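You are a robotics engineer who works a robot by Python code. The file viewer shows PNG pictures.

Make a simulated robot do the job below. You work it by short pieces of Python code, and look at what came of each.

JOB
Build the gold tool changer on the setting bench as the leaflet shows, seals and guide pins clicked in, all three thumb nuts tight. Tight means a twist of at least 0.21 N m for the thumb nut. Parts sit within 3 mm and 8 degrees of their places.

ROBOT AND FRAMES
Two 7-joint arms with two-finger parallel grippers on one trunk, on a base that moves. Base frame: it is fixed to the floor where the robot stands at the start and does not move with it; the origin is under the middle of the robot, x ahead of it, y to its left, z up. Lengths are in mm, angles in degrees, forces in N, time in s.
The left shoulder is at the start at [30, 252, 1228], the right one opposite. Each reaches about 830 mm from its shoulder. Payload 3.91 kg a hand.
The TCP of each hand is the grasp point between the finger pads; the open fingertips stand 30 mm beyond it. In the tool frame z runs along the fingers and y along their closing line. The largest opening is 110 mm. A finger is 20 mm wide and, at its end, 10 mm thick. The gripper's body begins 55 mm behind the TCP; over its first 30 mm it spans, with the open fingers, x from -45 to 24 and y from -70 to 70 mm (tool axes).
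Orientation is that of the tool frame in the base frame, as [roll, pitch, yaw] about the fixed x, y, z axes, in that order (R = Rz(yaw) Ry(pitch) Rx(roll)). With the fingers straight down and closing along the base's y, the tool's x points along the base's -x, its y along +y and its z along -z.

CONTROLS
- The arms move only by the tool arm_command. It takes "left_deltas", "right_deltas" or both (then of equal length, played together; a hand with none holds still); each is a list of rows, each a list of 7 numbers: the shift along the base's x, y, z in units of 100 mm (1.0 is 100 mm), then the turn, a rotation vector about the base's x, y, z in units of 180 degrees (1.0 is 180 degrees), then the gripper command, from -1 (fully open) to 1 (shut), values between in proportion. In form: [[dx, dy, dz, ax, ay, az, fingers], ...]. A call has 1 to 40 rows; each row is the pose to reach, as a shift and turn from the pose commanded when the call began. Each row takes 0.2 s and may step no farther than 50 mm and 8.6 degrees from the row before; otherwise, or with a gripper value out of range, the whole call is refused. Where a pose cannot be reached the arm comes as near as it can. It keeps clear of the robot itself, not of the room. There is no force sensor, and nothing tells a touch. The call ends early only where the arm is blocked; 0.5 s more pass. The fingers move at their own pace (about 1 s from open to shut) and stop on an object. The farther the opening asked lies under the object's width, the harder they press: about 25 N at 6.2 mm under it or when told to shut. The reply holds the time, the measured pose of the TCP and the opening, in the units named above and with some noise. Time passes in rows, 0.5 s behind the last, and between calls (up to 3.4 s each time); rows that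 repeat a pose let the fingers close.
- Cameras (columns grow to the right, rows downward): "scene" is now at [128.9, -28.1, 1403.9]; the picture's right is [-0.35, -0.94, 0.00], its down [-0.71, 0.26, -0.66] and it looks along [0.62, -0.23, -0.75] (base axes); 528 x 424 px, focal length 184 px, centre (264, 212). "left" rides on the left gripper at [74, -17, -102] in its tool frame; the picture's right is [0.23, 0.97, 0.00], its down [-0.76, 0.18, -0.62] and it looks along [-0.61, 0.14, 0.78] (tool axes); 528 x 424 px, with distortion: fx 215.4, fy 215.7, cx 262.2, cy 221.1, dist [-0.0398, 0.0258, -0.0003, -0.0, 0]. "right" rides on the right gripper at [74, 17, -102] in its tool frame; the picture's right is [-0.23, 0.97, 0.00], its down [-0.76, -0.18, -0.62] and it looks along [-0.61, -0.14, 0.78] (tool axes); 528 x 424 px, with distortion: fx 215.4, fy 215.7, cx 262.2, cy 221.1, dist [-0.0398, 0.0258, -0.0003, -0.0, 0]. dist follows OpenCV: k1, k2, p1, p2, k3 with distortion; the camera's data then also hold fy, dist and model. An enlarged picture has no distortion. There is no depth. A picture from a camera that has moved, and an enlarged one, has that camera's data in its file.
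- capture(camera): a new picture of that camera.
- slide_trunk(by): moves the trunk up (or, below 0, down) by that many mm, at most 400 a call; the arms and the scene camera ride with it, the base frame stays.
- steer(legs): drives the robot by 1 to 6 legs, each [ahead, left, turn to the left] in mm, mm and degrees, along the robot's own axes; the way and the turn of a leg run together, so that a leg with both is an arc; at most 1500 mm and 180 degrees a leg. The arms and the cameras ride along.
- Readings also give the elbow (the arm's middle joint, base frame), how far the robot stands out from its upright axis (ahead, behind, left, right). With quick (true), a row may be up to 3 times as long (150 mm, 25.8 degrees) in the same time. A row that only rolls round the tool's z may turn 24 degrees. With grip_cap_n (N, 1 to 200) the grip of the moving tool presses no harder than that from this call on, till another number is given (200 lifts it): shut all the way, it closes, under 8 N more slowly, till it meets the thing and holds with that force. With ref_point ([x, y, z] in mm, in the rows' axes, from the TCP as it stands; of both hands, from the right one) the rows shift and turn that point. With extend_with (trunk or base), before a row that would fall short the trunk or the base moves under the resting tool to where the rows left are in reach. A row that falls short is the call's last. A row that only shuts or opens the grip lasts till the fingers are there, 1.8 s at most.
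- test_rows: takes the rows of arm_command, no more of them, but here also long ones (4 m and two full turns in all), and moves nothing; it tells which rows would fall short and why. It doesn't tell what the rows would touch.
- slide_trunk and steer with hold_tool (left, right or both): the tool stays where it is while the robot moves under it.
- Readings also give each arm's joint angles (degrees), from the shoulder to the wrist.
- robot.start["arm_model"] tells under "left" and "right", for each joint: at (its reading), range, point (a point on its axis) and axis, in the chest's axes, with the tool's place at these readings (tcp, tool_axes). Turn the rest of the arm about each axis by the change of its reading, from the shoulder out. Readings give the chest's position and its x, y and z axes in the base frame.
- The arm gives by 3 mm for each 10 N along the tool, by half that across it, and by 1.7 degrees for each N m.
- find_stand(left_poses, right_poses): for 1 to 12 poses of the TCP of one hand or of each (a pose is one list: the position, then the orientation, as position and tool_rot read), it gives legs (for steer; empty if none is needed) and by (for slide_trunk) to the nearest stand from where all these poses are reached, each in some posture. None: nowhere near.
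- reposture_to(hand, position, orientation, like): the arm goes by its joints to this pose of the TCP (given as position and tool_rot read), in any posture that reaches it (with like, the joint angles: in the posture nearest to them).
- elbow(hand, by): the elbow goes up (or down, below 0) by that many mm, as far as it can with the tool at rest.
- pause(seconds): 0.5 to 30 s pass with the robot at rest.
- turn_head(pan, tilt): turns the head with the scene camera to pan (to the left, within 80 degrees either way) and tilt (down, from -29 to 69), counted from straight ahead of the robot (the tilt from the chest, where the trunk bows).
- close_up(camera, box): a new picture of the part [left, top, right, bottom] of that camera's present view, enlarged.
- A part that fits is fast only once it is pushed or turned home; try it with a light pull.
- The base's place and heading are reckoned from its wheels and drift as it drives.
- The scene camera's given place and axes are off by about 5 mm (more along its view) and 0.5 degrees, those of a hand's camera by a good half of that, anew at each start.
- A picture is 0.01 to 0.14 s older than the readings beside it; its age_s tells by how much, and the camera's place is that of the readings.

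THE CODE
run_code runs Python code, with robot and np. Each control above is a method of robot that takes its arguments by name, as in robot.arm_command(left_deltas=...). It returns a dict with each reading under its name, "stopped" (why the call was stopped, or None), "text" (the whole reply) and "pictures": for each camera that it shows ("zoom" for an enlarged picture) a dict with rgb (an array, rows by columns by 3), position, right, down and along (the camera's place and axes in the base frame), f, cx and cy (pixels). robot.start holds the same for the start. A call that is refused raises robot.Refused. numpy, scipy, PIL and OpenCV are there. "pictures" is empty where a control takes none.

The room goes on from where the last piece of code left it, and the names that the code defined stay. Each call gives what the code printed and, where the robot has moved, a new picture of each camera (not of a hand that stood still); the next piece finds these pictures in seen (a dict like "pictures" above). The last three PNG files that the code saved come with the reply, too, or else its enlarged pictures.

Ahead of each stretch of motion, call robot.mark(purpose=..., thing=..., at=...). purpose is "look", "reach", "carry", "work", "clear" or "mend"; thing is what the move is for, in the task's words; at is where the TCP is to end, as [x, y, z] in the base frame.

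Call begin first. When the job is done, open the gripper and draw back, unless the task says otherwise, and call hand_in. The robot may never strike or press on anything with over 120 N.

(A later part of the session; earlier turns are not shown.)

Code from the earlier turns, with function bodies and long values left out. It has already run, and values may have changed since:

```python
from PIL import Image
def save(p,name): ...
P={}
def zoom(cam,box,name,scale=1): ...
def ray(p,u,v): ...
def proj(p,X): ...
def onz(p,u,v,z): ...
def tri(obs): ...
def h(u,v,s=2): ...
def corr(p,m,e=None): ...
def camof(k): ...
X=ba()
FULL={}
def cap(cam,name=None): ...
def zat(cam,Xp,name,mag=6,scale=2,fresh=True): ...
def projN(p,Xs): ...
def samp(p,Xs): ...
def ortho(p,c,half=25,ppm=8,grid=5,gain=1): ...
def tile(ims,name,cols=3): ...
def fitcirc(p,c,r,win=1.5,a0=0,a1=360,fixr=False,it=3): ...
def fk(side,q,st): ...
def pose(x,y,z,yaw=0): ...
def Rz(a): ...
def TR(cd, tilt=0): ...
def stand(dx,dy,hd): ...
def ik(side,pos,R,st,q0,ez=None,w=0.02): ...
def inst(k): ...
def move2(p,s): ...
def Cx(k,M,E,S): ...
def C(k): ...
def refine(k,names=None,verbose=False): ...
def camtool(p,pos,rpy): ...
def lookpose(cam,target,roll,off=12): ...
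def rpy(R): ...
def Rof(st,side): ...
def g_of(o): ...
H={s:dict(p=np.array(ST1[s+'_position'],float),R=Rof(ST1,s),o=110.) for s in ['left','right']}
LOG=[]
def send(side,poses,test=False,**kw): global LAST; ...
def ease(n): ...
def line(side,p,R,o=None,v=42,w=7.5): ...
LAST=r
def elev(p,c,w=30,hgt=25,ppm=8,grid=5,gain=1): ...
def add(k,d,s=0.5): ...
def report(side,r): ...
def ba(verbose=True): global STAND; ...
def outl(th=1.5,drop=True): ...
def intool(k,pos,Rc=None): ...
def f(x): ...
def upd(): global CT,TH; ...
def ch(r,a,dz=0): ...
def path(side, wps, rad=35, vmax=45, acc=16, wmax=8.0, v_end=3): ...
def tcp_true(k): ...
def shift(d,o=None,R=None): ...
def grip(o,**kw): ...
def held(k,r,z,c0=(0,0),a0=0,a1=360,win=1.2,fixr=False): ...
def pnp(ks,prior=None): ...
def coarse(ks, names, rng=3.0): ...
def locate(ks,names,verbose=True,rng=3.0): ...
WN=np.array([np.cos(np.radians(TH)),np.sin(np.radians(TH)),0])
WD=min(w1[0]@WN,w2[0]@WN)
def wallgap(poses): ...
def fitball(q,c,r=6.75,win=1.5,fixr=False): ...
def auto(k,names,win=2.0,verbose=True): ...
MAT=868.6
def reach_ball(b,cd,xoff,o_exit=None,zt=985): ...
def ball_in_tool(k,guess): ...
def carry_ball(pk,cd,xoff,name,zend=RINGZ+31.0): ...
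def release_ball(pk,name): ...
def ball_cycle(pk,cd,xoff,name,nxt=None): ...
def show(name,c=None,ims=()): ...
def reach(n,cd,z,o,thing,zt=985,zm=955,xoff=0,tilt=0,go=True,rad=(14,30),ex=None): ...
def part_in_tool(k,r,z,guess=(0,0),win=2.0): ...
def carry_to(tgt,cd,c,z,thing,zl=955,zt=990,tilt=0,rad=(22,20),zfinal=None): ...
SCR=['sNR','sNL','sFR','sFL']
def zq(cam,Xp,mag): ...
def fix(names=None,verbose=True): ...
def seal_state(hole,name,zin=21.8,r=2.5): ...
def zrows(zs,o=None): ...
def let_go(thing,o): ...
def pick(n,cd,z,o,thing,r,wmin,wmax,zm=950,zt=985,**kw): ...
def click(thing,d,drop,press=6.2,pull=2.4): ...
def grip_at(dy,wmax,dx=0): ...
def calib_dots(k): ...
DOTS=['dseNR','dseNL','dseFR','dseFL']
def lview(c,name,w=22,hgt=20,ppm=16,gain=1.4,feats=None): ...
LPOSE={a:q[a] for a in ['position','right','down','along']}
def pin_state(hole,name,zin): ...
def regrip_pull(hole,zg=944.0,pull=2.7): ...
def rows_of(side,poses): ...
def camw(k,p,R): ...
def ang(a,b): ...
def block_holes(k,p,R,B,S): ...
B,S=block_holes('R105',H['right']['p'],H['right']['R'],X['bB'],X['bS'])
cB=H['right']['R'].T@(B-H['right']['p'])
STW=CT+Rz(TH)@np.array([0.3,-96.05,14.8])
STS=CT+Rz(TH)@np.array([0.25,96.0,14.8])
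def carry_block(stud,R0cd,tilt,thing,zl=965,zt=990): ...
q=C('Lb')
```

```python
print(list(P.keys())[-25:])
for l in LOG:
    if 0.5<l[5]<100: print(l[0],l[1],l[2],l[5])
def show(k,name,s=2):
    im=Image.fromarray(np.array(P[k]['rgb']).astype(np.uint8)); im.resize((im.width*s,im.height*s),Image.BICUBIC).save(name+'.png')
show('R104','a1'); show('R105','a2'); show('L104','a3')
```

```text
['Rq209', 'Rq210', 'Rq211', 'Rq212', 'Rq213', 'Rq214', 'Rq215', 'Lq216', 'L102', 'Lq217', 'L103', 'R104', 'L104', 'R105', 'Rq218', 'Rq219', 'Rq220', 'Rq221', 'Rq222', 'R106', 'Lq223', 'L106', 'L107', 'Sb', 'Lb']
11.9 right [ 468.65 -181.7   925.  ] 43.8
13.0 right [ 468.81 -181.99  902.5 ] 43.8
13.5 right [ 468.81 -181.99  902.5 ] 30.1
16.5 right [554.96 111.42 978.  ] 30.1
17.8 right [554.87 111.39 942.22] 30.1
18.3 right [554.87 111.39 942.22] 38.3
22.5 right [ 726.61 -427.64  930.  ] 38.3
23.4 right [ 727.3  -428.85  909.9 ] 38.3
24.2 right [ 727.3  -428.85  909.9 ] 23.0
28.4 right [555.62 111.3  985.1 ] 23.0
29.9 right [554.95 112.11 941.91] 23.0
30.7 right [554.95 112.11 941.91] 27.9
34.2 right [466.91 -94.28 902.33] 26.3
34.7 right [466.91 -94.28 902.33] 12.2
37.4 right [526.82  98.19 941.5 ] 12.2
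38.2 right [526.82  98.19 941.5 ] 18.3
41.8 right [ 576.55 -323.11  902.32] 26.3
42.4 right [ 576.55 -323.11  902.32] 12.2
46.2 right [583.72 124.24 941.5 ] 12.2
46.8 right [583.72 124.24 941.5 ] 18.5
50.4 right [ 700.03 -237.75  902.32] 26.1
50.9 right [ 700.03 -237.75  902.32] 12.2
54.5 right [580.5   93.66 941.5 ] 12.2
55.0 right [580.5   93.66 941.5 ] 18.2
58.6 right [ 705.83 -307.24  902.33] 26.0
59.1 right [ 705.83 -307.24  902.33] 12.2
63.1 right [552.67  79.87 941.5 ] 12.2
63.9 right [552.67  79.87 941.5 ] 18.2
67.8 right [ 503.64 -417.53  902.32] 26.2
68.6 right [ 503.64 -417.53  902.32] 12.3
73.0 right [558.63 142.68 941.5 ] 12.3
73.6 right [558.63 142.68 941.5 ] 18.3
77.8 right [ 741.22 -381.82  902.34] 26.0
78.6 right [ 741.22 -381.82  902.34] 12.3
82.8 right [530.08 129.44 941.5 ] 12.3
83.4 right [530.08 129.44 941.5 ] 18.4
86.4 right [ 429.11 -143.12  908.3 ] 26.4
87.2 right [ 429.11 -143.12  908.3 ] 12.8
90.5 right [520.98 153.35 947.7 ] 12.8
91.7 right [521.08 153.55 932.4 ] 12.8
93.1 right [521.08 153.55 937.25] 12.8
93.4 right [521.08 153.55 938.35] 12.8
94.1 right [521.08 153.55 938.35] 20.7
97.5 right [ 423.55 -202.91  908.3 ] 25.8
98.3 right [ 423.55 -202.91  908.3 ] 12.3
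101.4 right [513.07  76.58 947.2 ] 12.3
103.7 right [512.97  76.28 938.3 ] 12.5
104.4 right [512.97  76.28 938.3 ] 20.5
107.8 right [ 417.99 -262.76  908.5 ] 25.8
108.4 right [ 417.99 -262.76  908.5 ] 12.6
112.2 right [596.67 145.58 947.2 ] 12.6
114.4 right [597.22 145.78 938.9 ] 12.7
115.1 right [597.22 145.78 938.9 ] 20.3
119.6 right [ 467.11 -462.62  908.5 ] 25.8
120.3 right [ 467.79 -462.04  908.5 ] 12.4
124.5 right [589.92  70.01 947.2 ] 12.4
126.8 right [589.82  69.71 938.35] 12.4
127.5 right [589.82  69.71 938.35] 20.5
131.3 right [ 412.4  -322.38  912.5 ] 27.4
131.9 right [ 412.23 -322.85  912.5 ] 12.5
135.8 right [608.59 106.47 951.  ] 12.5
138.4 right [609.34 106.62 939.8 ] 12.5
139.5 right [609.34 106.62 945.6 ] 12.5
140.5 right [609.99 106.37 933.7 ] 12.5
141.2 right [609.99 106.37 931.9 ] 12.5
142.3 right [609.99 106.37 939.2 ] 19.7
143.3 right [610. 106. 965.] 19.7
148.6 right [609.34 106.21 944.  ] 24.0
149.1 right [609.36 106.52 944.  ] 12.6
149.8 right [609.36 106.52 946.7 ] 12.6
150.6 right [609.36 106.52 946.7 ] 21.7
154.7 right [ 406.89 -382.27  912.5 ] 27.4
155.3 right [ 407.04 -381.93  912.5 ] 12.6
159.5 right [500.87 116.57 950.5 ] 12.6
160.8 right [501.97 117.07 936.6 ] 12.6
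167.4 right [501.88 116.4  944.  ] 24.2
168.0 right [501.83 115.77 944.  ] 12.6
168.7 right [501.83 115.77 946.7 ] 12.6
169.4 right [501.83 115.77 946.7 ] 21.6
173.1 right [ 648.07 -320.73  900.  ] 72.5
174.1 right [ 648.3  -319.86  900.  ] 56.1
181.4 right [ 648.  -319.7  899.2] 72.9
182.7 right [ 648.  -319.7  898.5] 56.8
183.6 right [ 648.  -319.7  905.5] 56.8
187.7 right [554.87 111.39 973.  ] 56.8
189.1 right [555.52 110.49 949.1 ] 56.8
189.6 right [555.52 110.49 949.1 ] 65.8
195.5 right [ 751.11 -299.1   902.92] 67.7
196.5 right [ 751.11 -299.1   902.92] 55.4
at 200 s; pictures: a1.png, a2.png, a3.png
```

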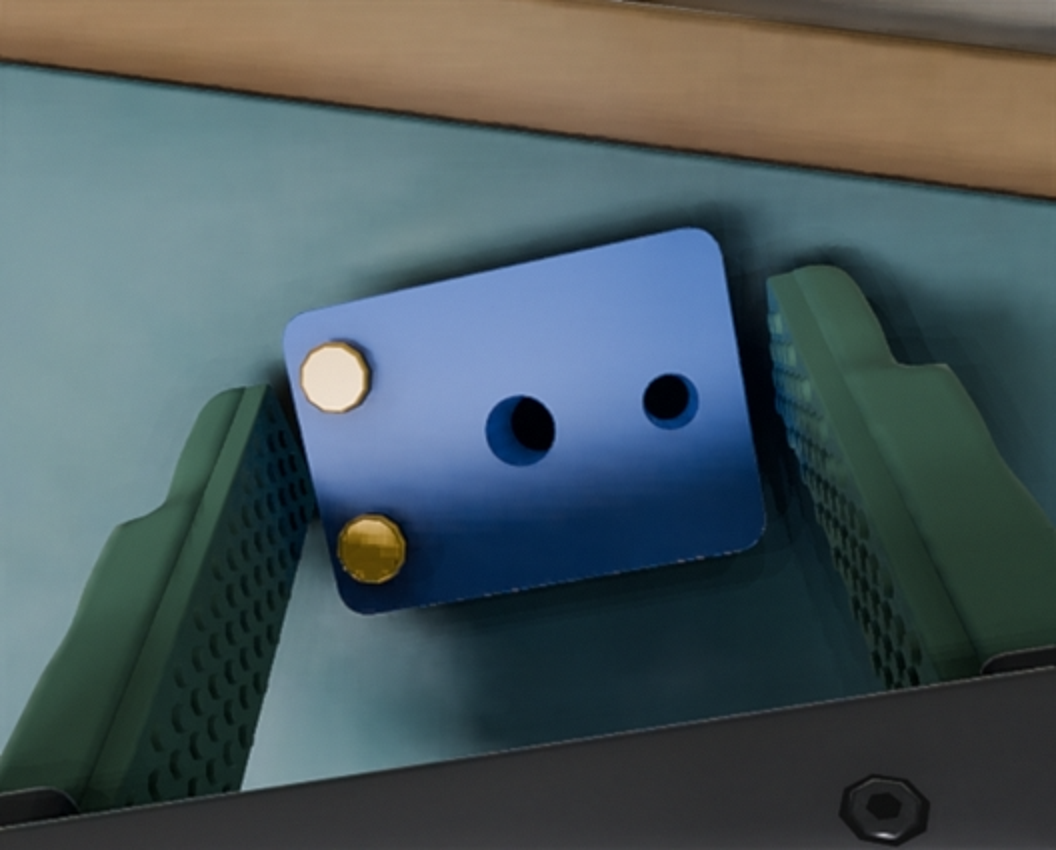

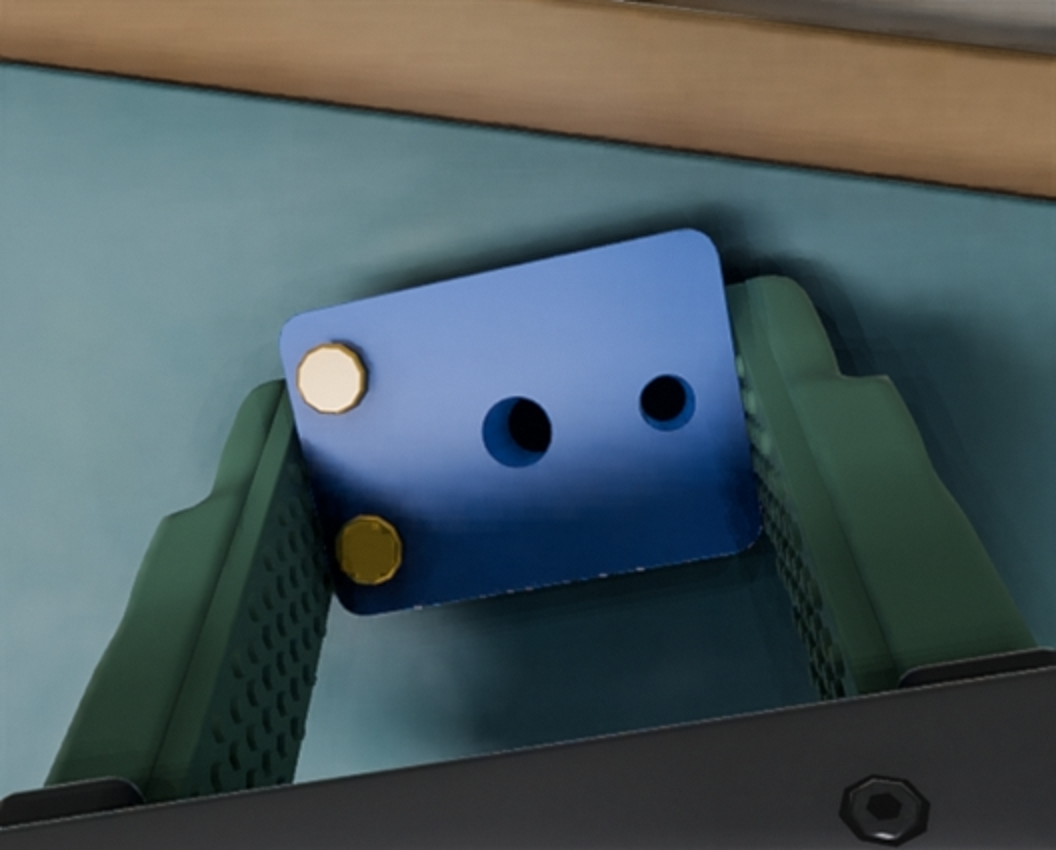

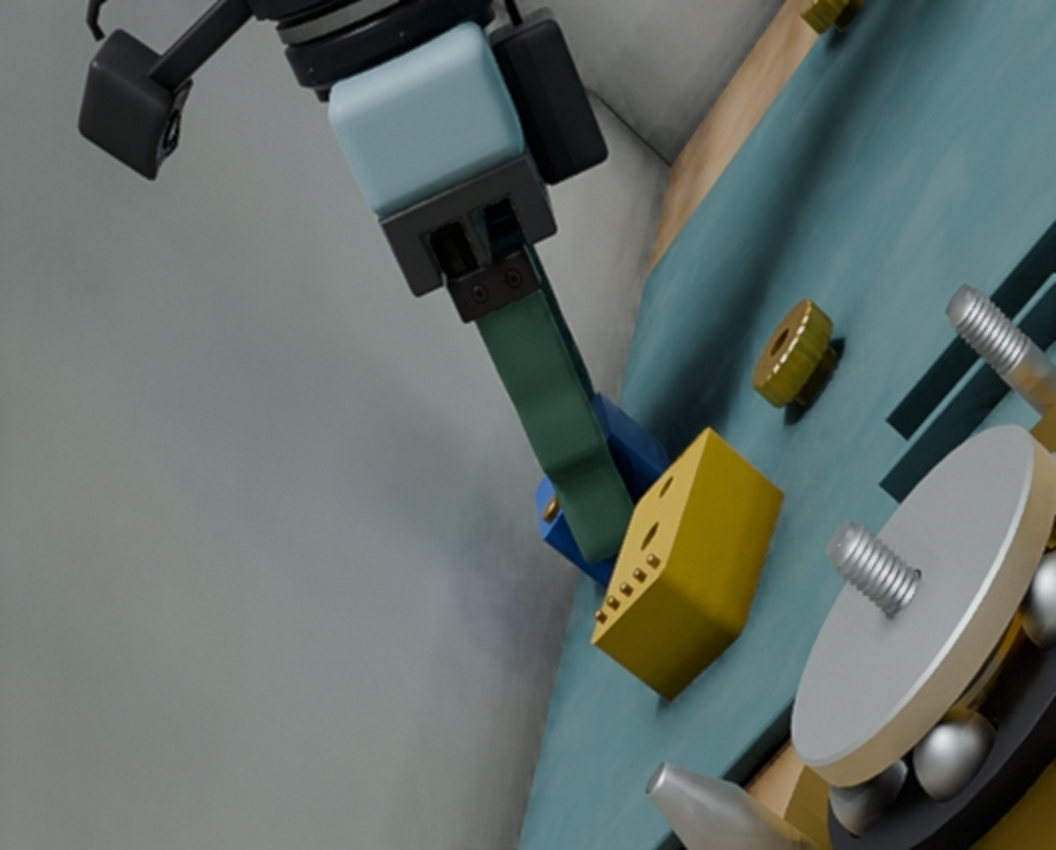

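```python
Bn=np.array([736.2,-274.3,894.4]); a=-73.7; Sn=Bn+19*np.array([np.cos(np.radians(a)),np.sin(np.radians(a)),0])
def gpose(B,cd,tilt,low=3.0):
    R=TR(cd,tilt); t=np.radians(tilt); g=np.array([B[0],B[1],MAT+low+10*np.cos(t)+10*np.sin(t)])
    return g-R@np.array([0,0,20.]),R
for tilt in [0,5,10,15,20,25,30]:
    p,R=gpose(Bn,a+90,tilt); print(tilt,p,wallgap([(p,R,0)]))
print('old',wallgap([(np.array([751.11,-299.1,902.92]),TR(14.6,30),0)]))
print(WD,WN)
```

```text
0 [ 736.2 -274.3  901.6] -28.7
5 [ 734.53 -274.79  902.36] -19.6
10 [ 732.87 -275.27  902.88] -9.8
15 [ 731.23 -275.75  903.17] 0.7
20 [ 729.63 -276.22  903.21] 11.6
25 [ 728.09 -276.67  903.02] 23.1
30 [ 726.6  -277.11  902.58] 34.9
old 9.2
848.0153823804081 [ 1.   -0.09  0.  ]
at 200 s; pictures: none, as the robot has not moved
```

```python
p,R=gpose(Bn,a+90,20); p0=H['right']['p']
tp=path('right',[((p[0]-12,p[1],968),R,70),(p,None,70)],rad=[30],v_end=2)
t=send('right',tp,test=True); print(len(tp),wallgap(tp),t); assert t.startswith('every')
robot.mark(purpose='mend',thing='blue module',at=p.tolist()); send('right',tp)
zat('right',Bn,'R108',mag=3)
B,S=block_holes('R108',H['right']['p'],H['right']['R'],Bn,Sn)
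print(H['right']['R'].T@(B-H['right']['p']))
```

```text
14 11.6 every row is in reach
t 203.5 right cmd [ 729.63 -276.22  903.21] read-cmd [ 0.57  0.02 -1.21] [0.18 0.05 0.07] open 69.8 q [  61.   67.  -55.   79. -109.   62.   14.] elbow [ 389. -411. 1134.] chest [67.9, 54.6, 1233.4] 
    ["right joints allow a turn about the tool's z of: [160.0, -180.0]"]
   hole [ 736.11 -273.21  894.4 ] 4.46 0.03
   hole [ 741.52 -291.7   894.4 ] 3.48 0.1
   dist 19.27 dir -73.69
[ 3.62 -1.07 10.69]
at 204 s; pictures: scene, right, R108.png
```

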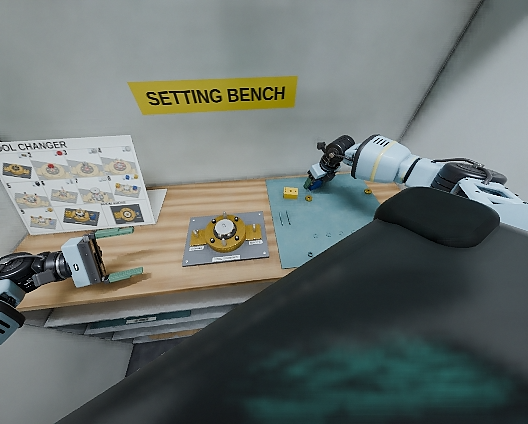

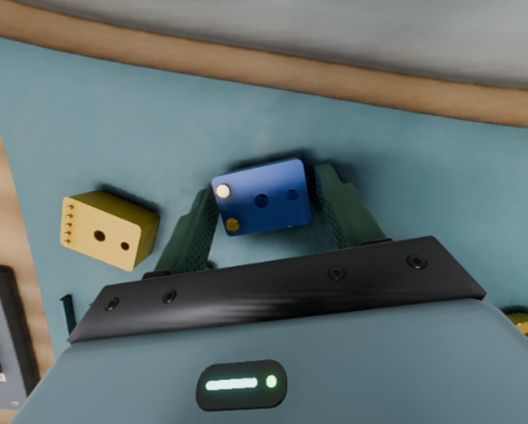

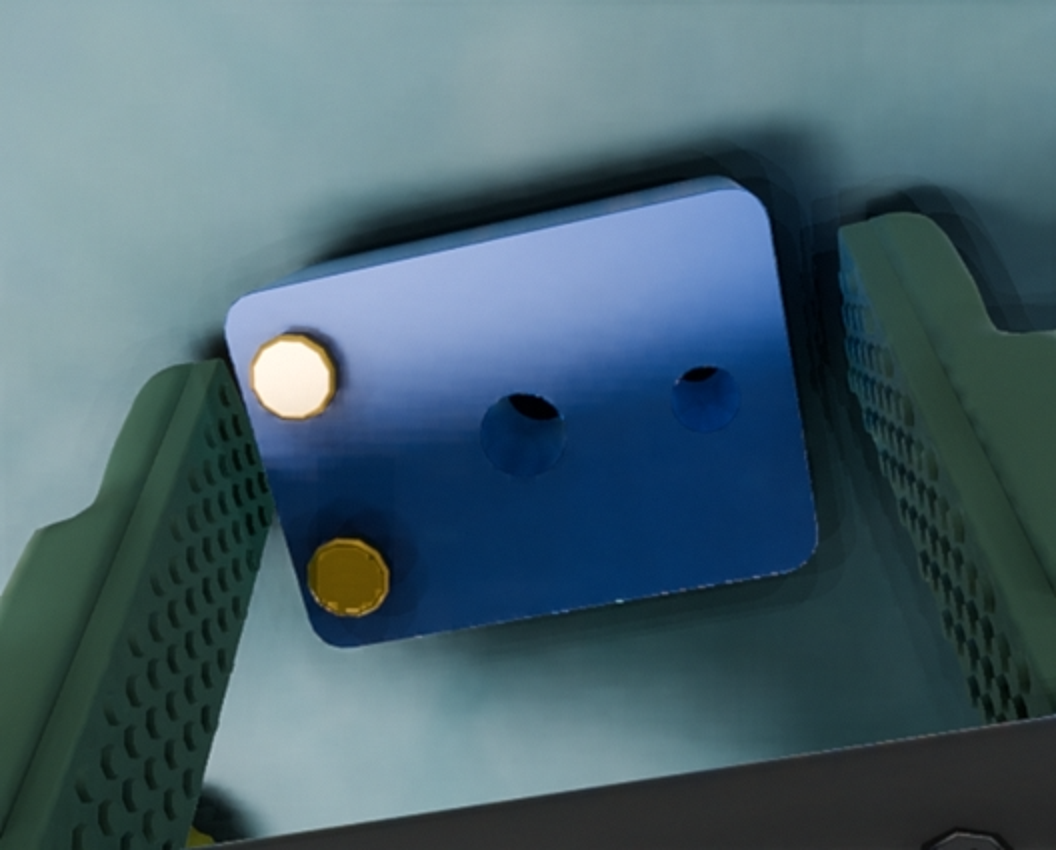

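```python
p=H['right']['p']+H['right']['R']@np.array([0,-1.0,0])+[0,0,0.4]
robot.mark(purpose='mend',thing='blue module',at=(p+[0,0,12]).tolist())
rep=send('right',[(p,H['right']['R'],0)],grip_cap_n=14)
if rep['right_opening']>57: rep=grip(0)
zat('right',Bn,'R109',mag=3)
B,S=block_holes('R109',H['right']['p'],H['right']['R'],B,S); cB=H['right']['R'].T@(B-H['right']['p']); print(cB)
z0=H['right']['p'][2]
send('right',zrows([z0+1.5,z0+4.5,z0+8.5,z0+12]))
zat('right',Bn+[0,0,12],'R110',mag=3)
B,S=block_holes('R110',H['right']['p'],H['right']['R'],B+[0,0,12],S+[0,0,12]); cB=H['right']['R'].T@(B-H['right']['p']); print(cB)
zat('left',Bn,'L110',mag=6)
```

```text
t 204.6 right cmd [ 729.35 -275.26  903.61] read-cmd [-0.35  0.06 -1.11] [ 0.12 -0.07  0.13] open 55.5 q [  61.   67.  -55.   80. -109.   62.   14.] elbow [ 388. -411. 1134.] chest [67.8, 54.6, 1233.4] 
    ["right joints allow a turn about the tool's z of: [160.0, -180.0]"]
   hole [ 736.39 -272.89  894.4 ] 4.48 0.05
   hole [ 741.87 -291.31  894.4 ] 3.36 0.03
   dist 19.22 dir -73.41
[ 3.82 -0.31 11.19]
t 205.8 right cmd [ 729.35 -275.26  915.61] read-cmd [-0.75 -0.44 -1.31] [0.06 0.12 0.13] open 55.5 q [  62.   68.  -55.   81. -109.   63.   14.] elbow [ 388. -416. 1140.] chest [67.9, 54.6, 1233.4] 
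    ["right joints allow a turn about the tool's z of: [160.0, -180.0]"]
   hole [ 736.42 -272.91  906.4 ] 4.49 0.05
   hole [ 741.89 -291.31  906.4 ] 3.39 0.04
   dist 19.2 dir -73.45
[ 3.84 -0.28 11.2 ]
at 206 s; pictures: scene, right, R109.png, R110.png, L110.png
```

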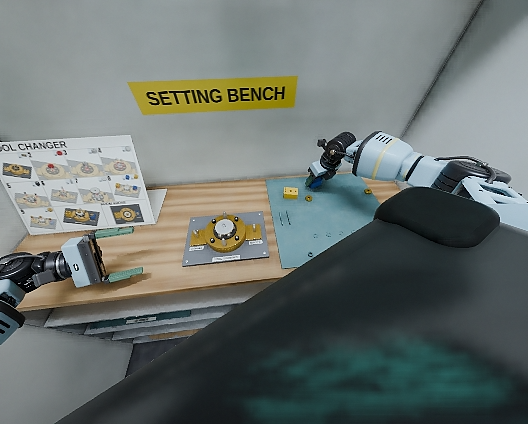

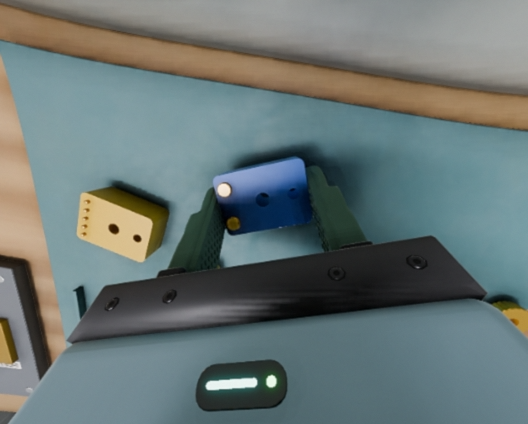

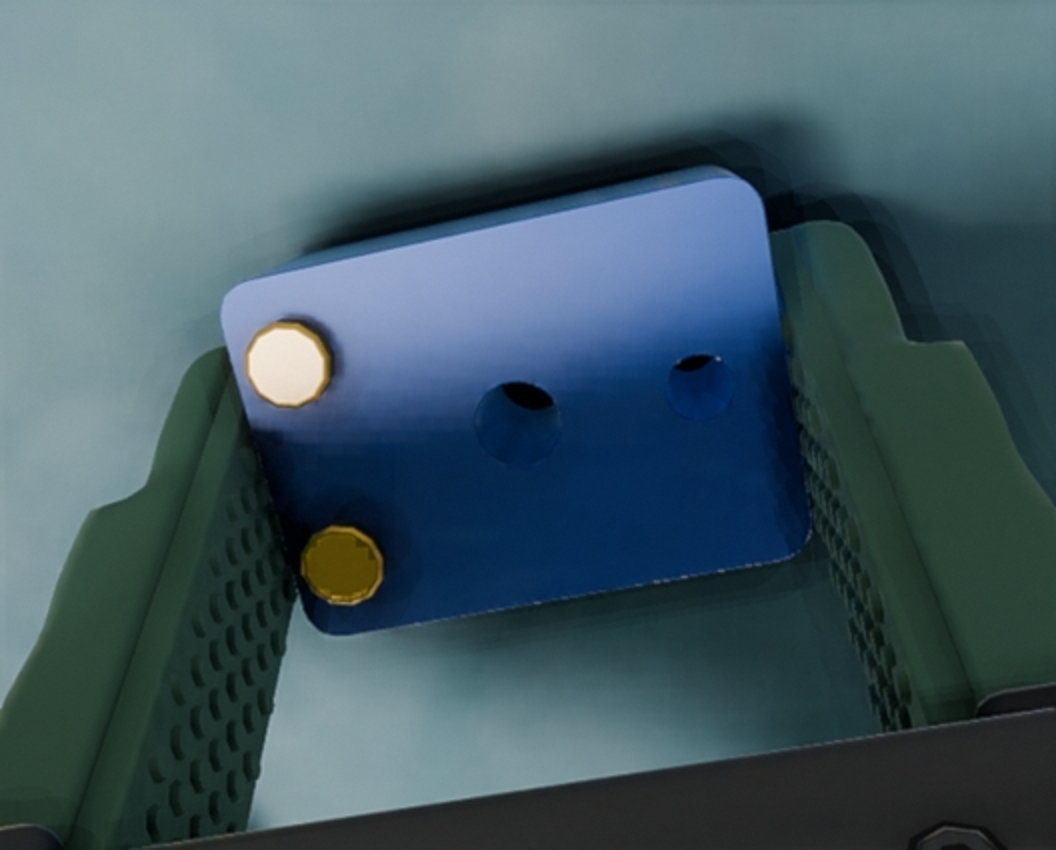

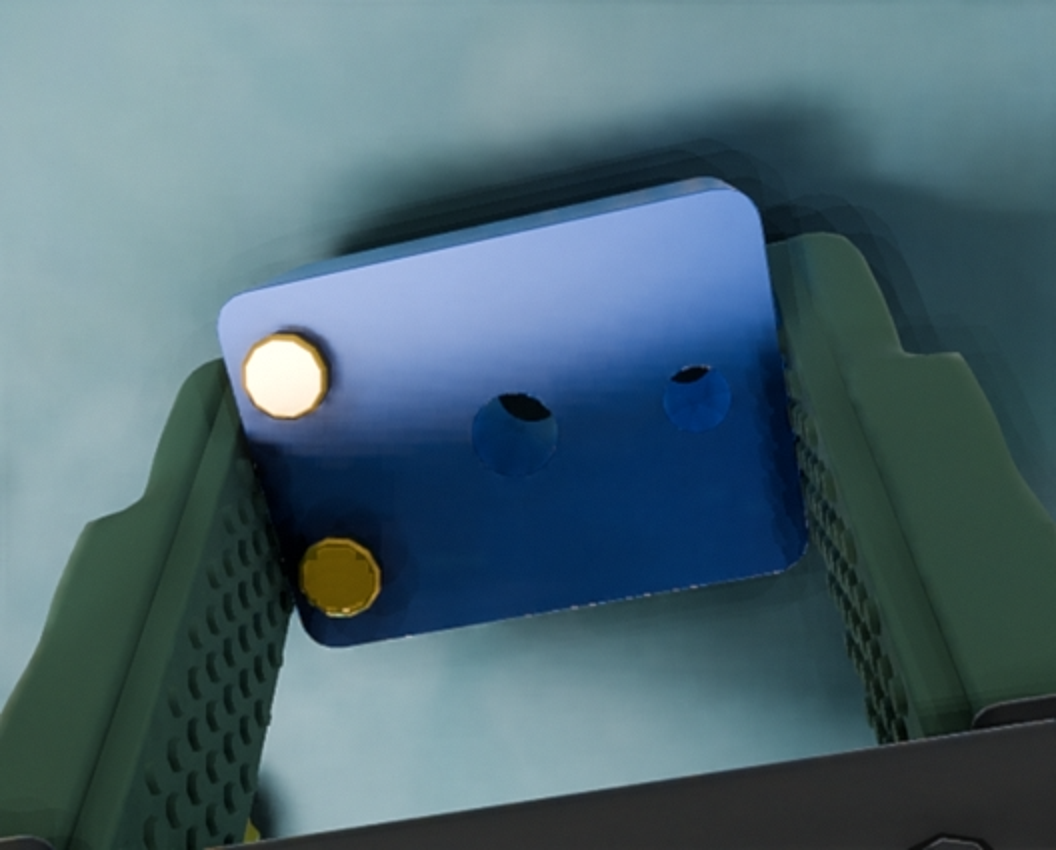

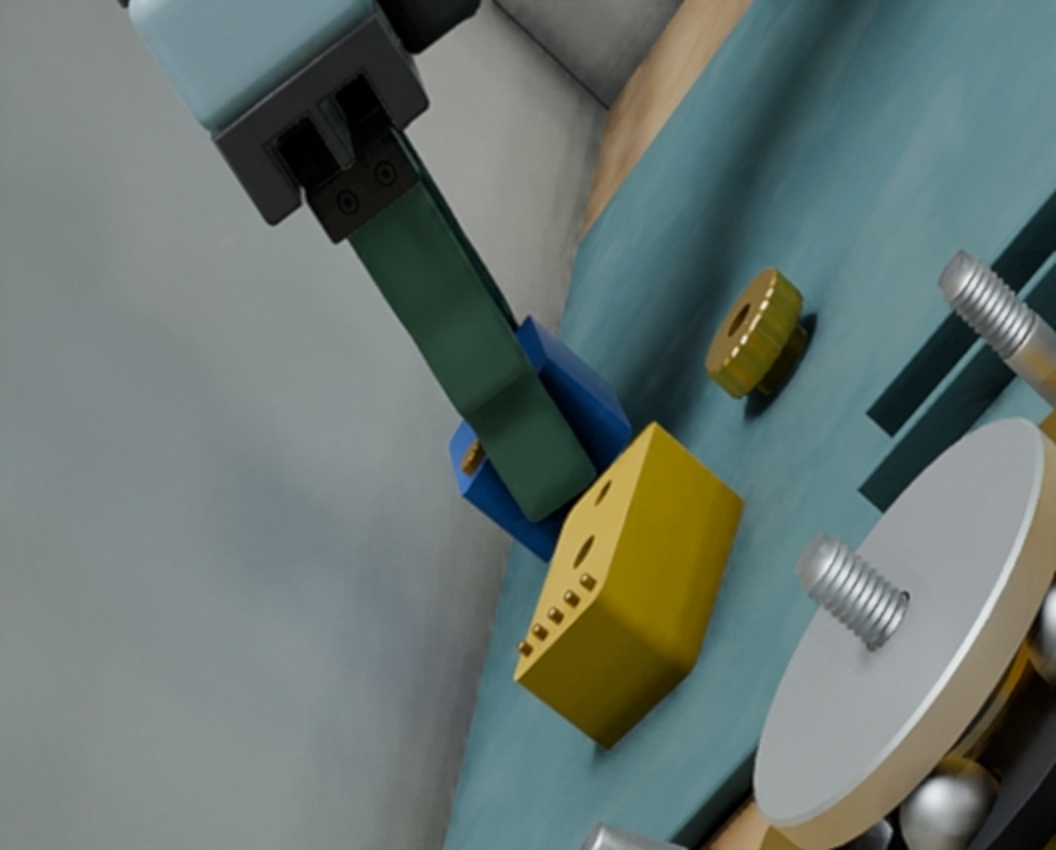

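```python
B,S=block_holes('R110',H['right']['p'],H['right']['R'],B+[0,0,1.2],S+[0,0,1.2]); cB=H['right']['R'].T@(B-H['right']['p']); cS=H['right']['R'].T@(S-H['right']['p']); print(cB,cS)
cd=(a+90)+(TH-ang(B,S)); R=TR(cd,20); p=np.array([STW[0],STW[1],STW[2]+4+26])-R@cB; p0=H['right']['p']
tp=path('right',[((p0[0]-3,p0[1],p[2]+2),None,None),((p[0],p[1],p[2]+16),R,None),(p,None,None)],rad=[20,14],v_end=1.5,acc=10,vmax=36)
t=send('right',tp,test=True); print(cd,p,len(tp),wallgap(tp),t); assert t.startswith('every')
print(np.round([ (q[0]+q[1]@cB-[0,0,26]) for q in tp],1))
robot.mark(purpose='carry',thing='blue module',at=(p+[0,0,-44]).tolist()); send('right',tp)
zat('right',STW+[0,0,30],'R111',mag=3)
zat('left',STW,'L111',mag=6)
```

```text
hole [ 736.71 -272.98  907.6 ] 4.45 0.05
   hole [ 742.13 -291.22  907.6 ] 3.35 0.04
   dist 19.02 dir -73.45
[ 4.5  -0.12 10.16] [ 4.57 18.9  10.19]
84.33878403246797 [546.21   7.97 957.21] 17 12.7 every row is in reach
[[ 736.1 -273.   891. ]
 [ 734.7 -272.8  908.9]
 [ 730.4 -267.3  921.9]
 [ 724.9 -259.   925.7]
 [ 712.1 -238.5  926.9]
 [ 694.  -210.   928.2]
 [ 674.8 -180.   929.7]
 [ 655.6 -150.1  931.1]
 [ 636.3 -120.2  932.6]
 [ 616.9  -90.5  934. ]
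 [ 597.5  -60.8  935.4]
 [ 578.4  -31.9  936.9]
 [ 562.8   -8.3  938. ]
 [ 552.6    6.8  938.6]
 [ 548.2   13.5  936.4]
 [ 546.8   15.6  928.4]
 [ 546.8   15.6  923.2]]
t 209.5 right cmd [546.21   7.97 957.21] read-cmd [-0.01  1.93 -0.81] [ 0.   -0.   -0.04] open 55.5 q [  69.   52.  -62.  114. -107.   77.   -9.] elbow [ 433. -344. 1111.] chest [67.4, 55.4, 1232.8] 
    ["right joints allow a turn about the tool's z of: [200.0, -160.0]"]
at 210 s; pictures: scene, right, R111.png, L111.png
```

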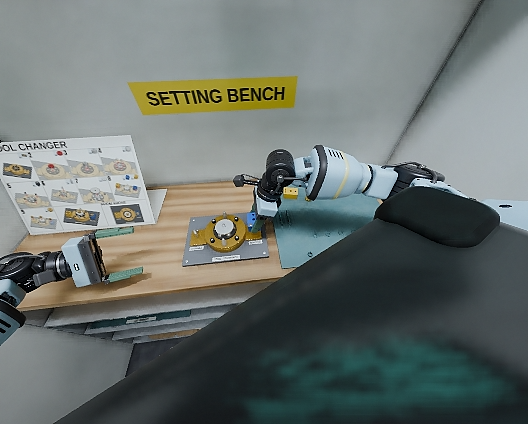

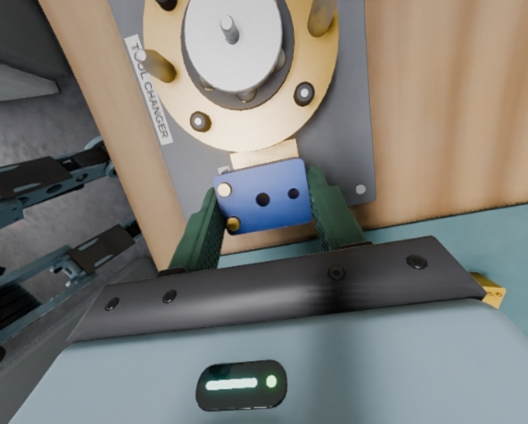

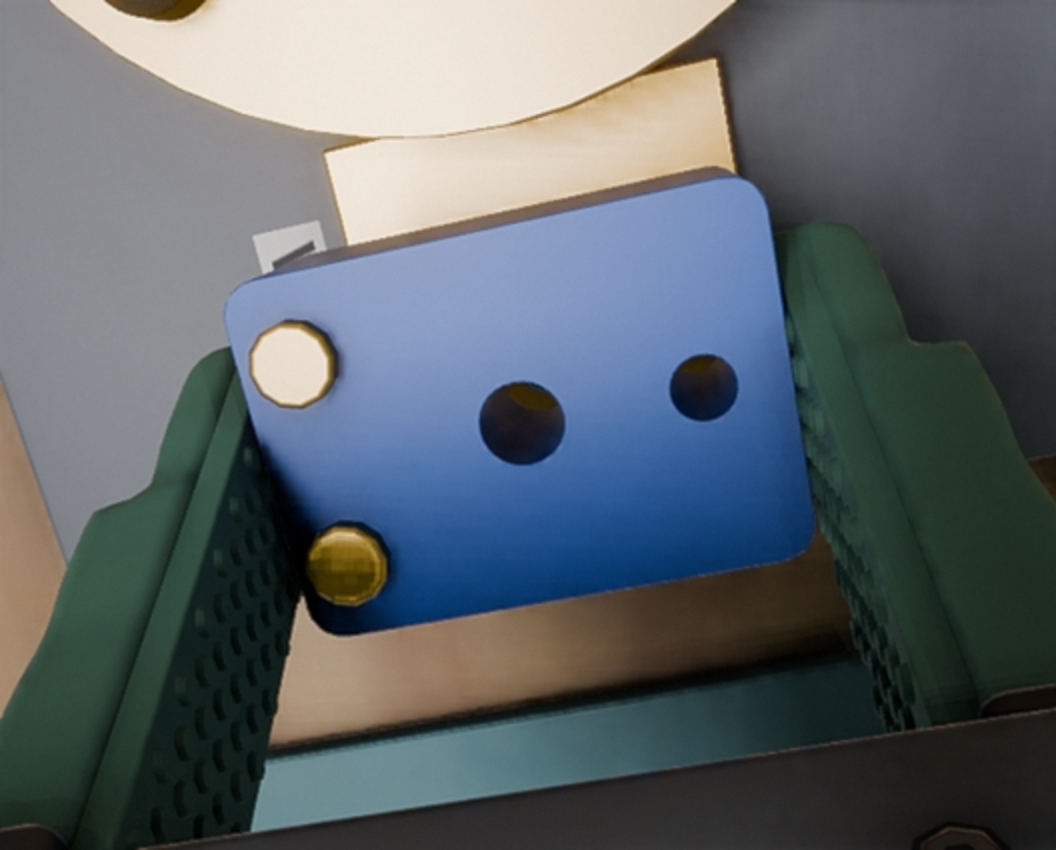

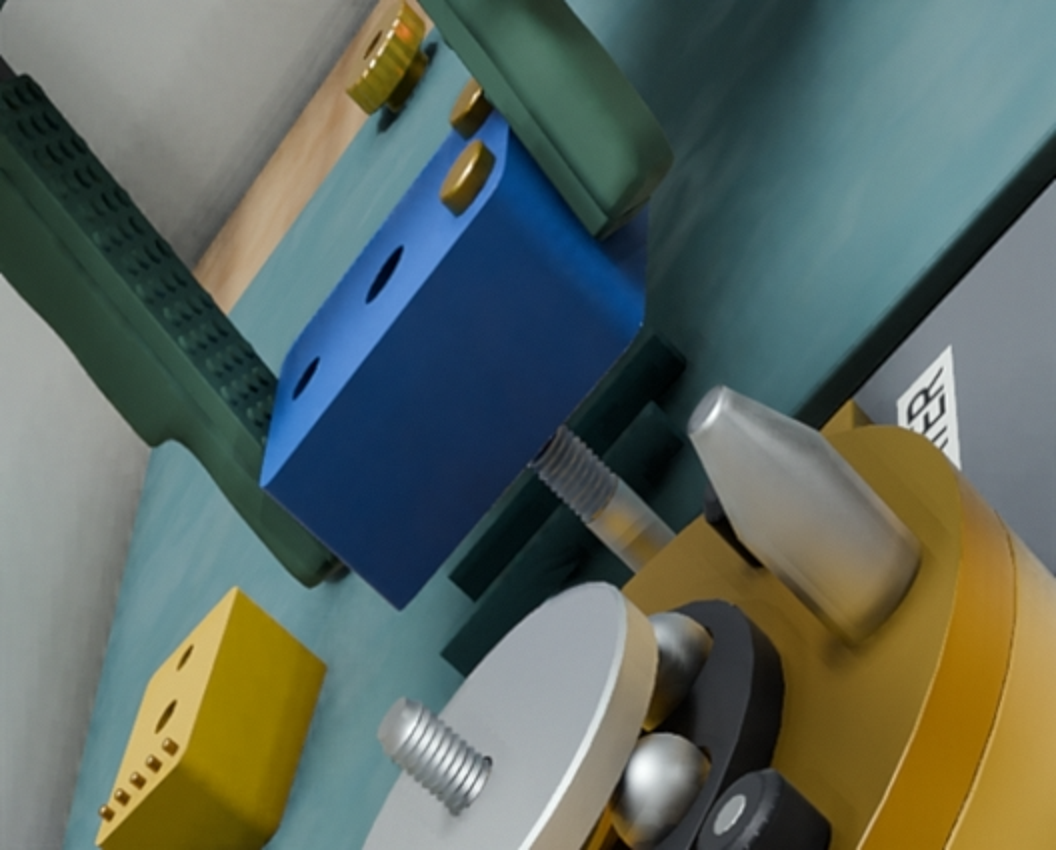

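```python
print(SCR,DOTS,{n:X[n] for n in SCR+DOTS})
pt,Rt=fix(SCR+DOTS)
B,S=block_holes('R111',pt,Rt,pt+Rt@cB,pt+Rt@cS)
print('hole-stud',B-STW, 'dir err',ang(B,S)-TH, Rt.T@(B-pt))
im=lview(STW+[0,0,12],'L112',w=40,hgt=28,ppm=12); im.save('t1.png')
```

```text
['sNR', 'sNL', 'sFR', 'sFL'] ['dseNR', 'dseNL', 'dseFR', 'dseFL'] {'sNR': array([463.67,  -1.52, 874.72]), 'sNL': array([486.3 , 239.23, 874.74]), 'sFR': array([624.96, -16.75, 874.72]), 'sFL': array([647.43, 223.97, 874.73]), 'dseNR': array([514.03,  76.91, 914.48]), 'dseNL': array([521.18, 152.88, 914.51]), 'dseFR': array([590.07,  69.7 , 914.52]), 'dseFL': array([597.2 , 145.68, 914.48])}
   fix: tcp-cmd [-0.87 -0.1   0.13] rot [ 0.02  0.03 -0.17] {'sFR': 0.2, 'dseNR': 0.2, 'dseFR': 0.3}
   hole [546.08  15.57 949.34] 4.44 0.01
   hole [564.91  13.7  949.32] 3.44 0.01
   dist 18.92 dir -5.7
hole-stud [-0.77 -0.07 30.14] dir err -0.28171806308383296 [ 4.53 -0.04 10.17]
at 210 s; pictures: t1.png
```

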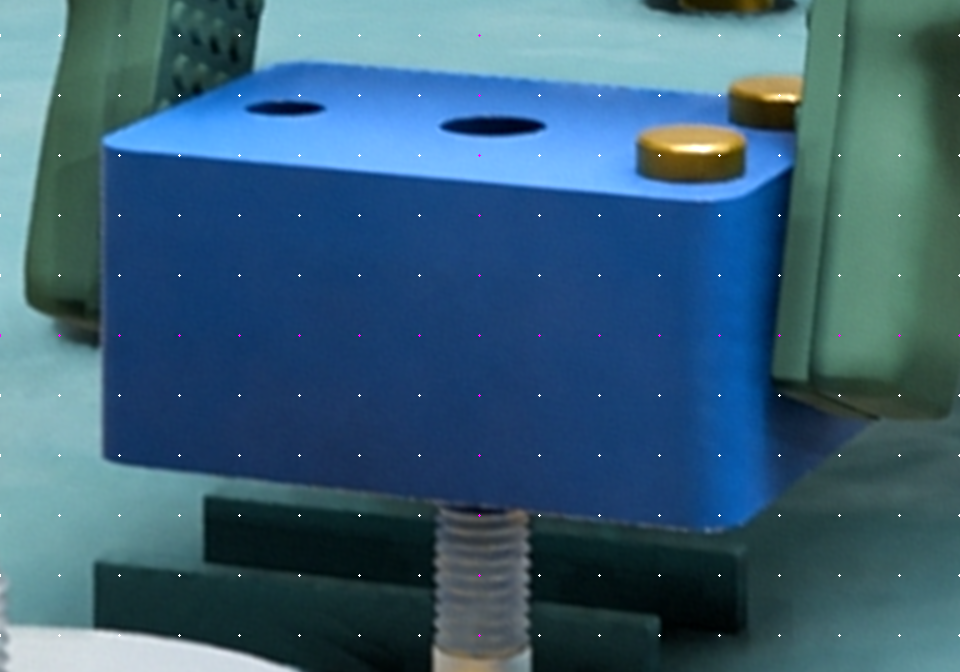

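```python
p=H['right']['p']+[0.8,0.07,0]; R=Rz(0.28)@H['right']['R']; z0=p[2]
dz=[1.5,3.5,5.5,8.5,14,21,27.5,31,33.5,37,41,43.2,44.2]
robot.mark(purpose='carry',thing='blue module',at=(p-[0,0,44.2]).tolist())
send('right',[(p-[0,0,d],R,0) for d in dz])
zat('right',STW+[0,0,-14],'R113',mag=3)
pt,Rt=fix(SCR+DOTS)
B,S=block_holes('R113',pt,Rt,pt+Rt@cB,pt+Rt@cS); print(B-STW,Rt.T@(B-pt))
im=lview(STW+[0,0,-14],'L113',w=40,hgt=28,ppm=12); im.save('t1.png')
```

```text
t 212.4 right cmd [547.01   8.04 913.01] read-cmd [-0.81  1.36  2.89] [0.11 0.08 0.22] open 55.5 q [  65.   52.  -64.  111. -110.   72.  -12.] elbow [ 425. -342. 1093.] chest [67.0, 55.4, 1232.9] 
    ["right joints allow a turn about the tool's z of: [210.0, -160.0]"]
   fix: tcp-cmd [-0.52  0.15  1.8 ] rot [ 0.06 -0.02  0.1 ] {'sNR': 0.4, 'sFR': 0.1, 'dseNR': 0.5, 'dseFR': 0.2}
   hole [547.15  15.99 906.81] 4.45 0.06
   hole [566.01  14.16 906.81] 3.49 0.01
   dist 18.95 dir -5.56
[  0.3    0.35 -12.39] [ 4.6  -0.06 10.2 ]
at 212 s; pictures: scene, right, R113.png, t1.png
```

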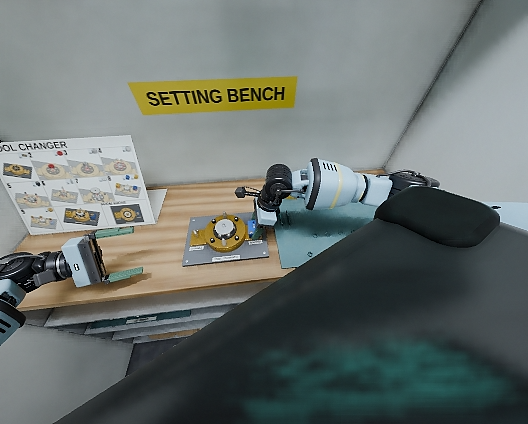

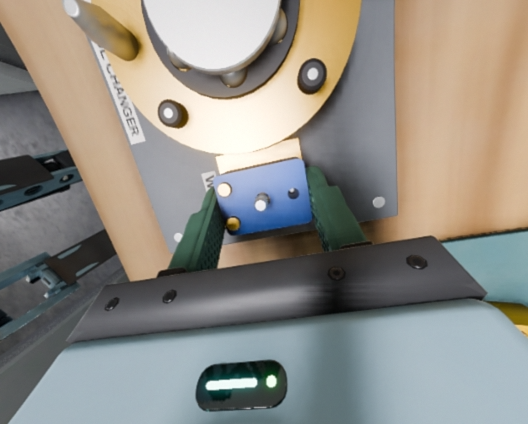

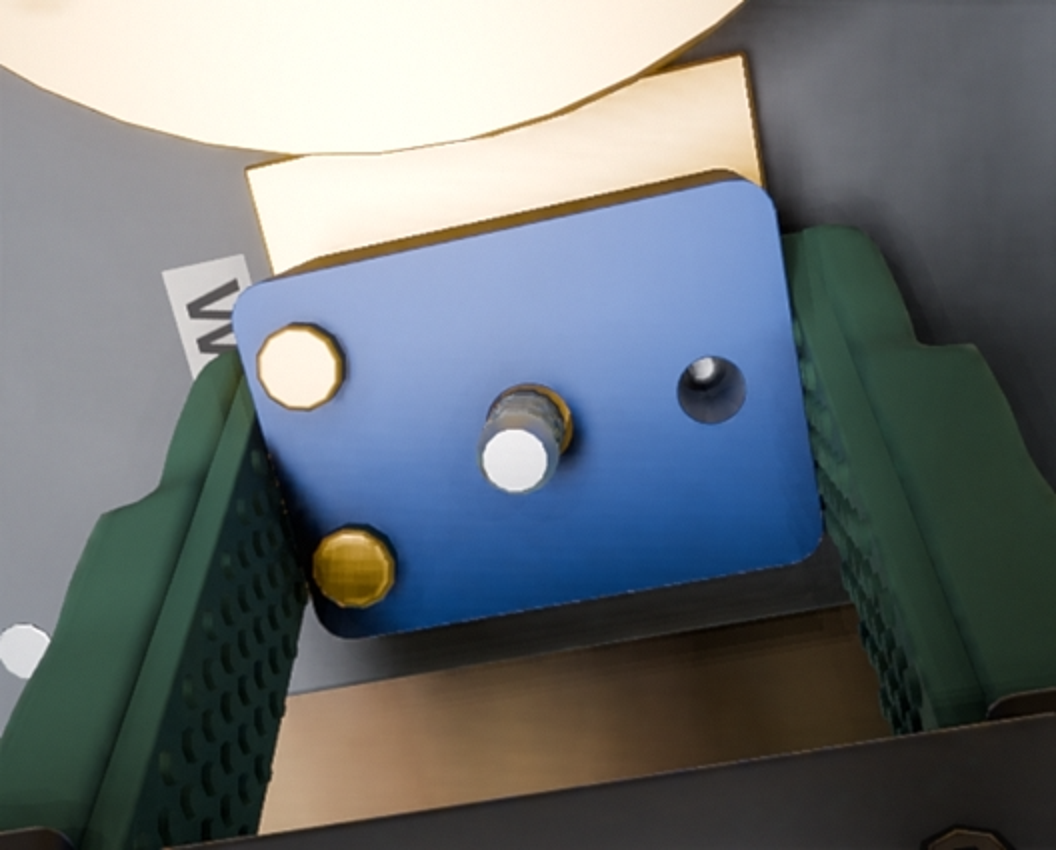

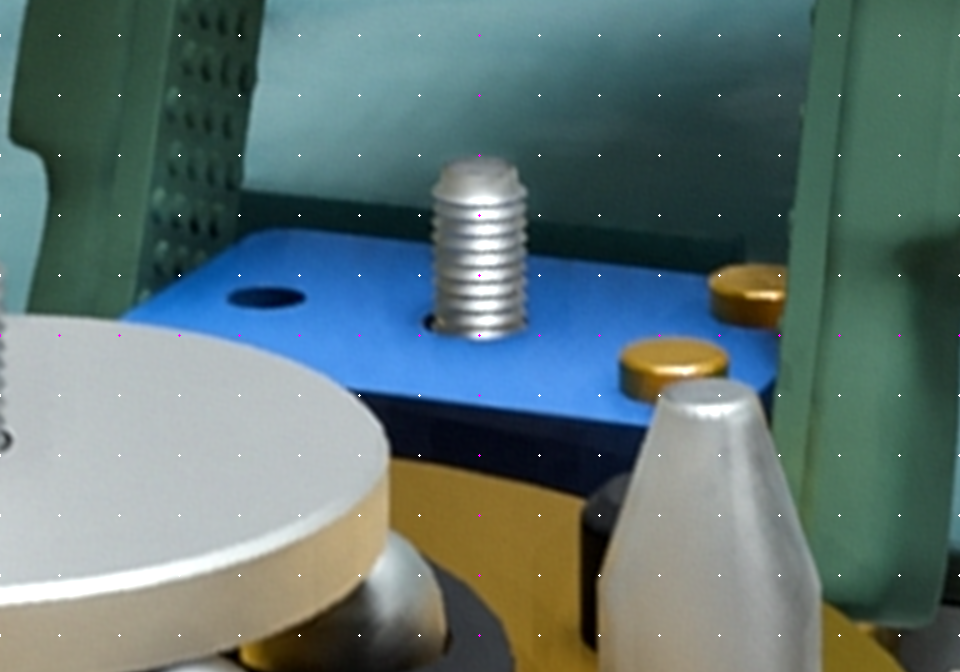

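```python
MODTOP=906.5
ay=ang(X['yB'],X['yS']); print(ay)
for tilt in [0,5,10,15]:
    p,R=gpose(X['yB'],ay+90,tilt,low=3.5); p2,R2=gpose(STS,TH+90,tilt); p2[2]+=11.8
    print(tilt,p,wallgap([(p,R,0)]),p2,robot.test_rows(right_deltas=rows_of('right',[(p+[0,0,60],R,64),(p,R,64),(p+[0,0,80],R,64),(p2+[0,0,70],R2,64),(p2,R2,64)]))['text'])
```

```text
-108.2172356095178
0 [ 700.37 -160.93  902.1 ] 28.6 [564.93 206.85 913.4 ] every row is in reach
5 [ 698.72 -160.39  902.86] 38.2 [564.76 205.11 914.16] every row is in reach
10 [ 697.07 -159.84  903.38] 48.5 [564.6  203.39 914.68] every row is in reach
15 [ 695.45 -159.31  903.67] 59.4 [564.44 201.69 914.97] every row is in reach
at 212 s; pictures: scene
```

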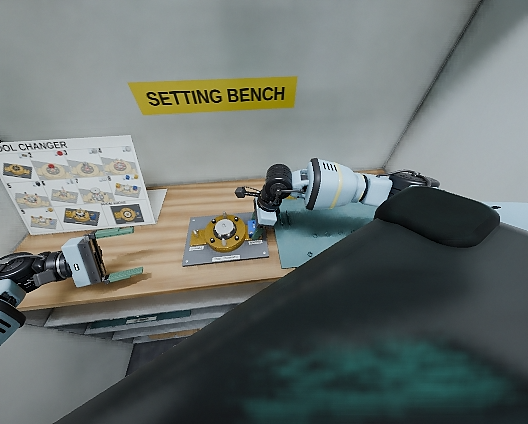

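```python
robot.mark(purpose='clear',thing='blue module',at=(H['right']['p']+[0,0,45]).tolist())
send('right',[(H['right']['p']+[0,0,1.6],H['right']['R'],68)])
p,R=gpose(X['yB'],ay+90,10,low=4.0); p0=H['right']['p']
tp=path('right',[((p0[0],p0[1],972),None,None),((p[0],p[1],962),R,None),(p,None,None)],rad=[16,26],v_end=2)
t=send('right',tp,test=True); print(len(tp),wallgap(tp),t); assert t.startswith('every')
robot.mark(purpose='reach',thing='yellow module',at=p.tolist()); send('right',tp)
zat('right',X['yB'],'R114',mag=3)
B,S=block_holes('R114',H['right']['p'],H['right']['R'],X['yB'],X['yS'])
print(H['right']['R'].T@(B-H['right']['p']))
im=lview(STW+[0,0,-14],'L114',w=40,hgt=28,ppm=12); im.save('t1.png')
```

```text
t 213.2 right cmd [547.01   8.04 914.61] read-cmd [-0.91  0.66 -1.51] [0.11 0.08 0.22] open 68.5 q [  65.   52.  -64.  111. -110.   72.  -12.] elbow [ 427. -343. 1093.] chest [67.3, 55.5, 1232.8] 
    ["right joints allow a turn about the tool's z of: [210.0, -160.0]"]
21 48.5 every row is in reach
t 217.8 right cmd [ 697.07 -159.84  903.88] read-cmd [0.83 0.54 0.12] [-0.22 -0.03 -0.02] open 68.5 q [  67.   53.  -57.   85. -121.   85.   64.] elbow [ 431. -346. 1106.] chest [67.7, 55.5, 1232.3] 
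    ["right joints allow a turn about the tool's z of: [130.0, -240.0]"]
   hole [ 701.28 -161.39  894.37] 4.43 0.03
   hole [ 695.42 -179.35  894.39] 3.41 0.03
   dist 18.89 dir -108.05
[ 2.75  0.15 10.15]
at 218 s; pictures: scene, right, R114.png, t1.png
```

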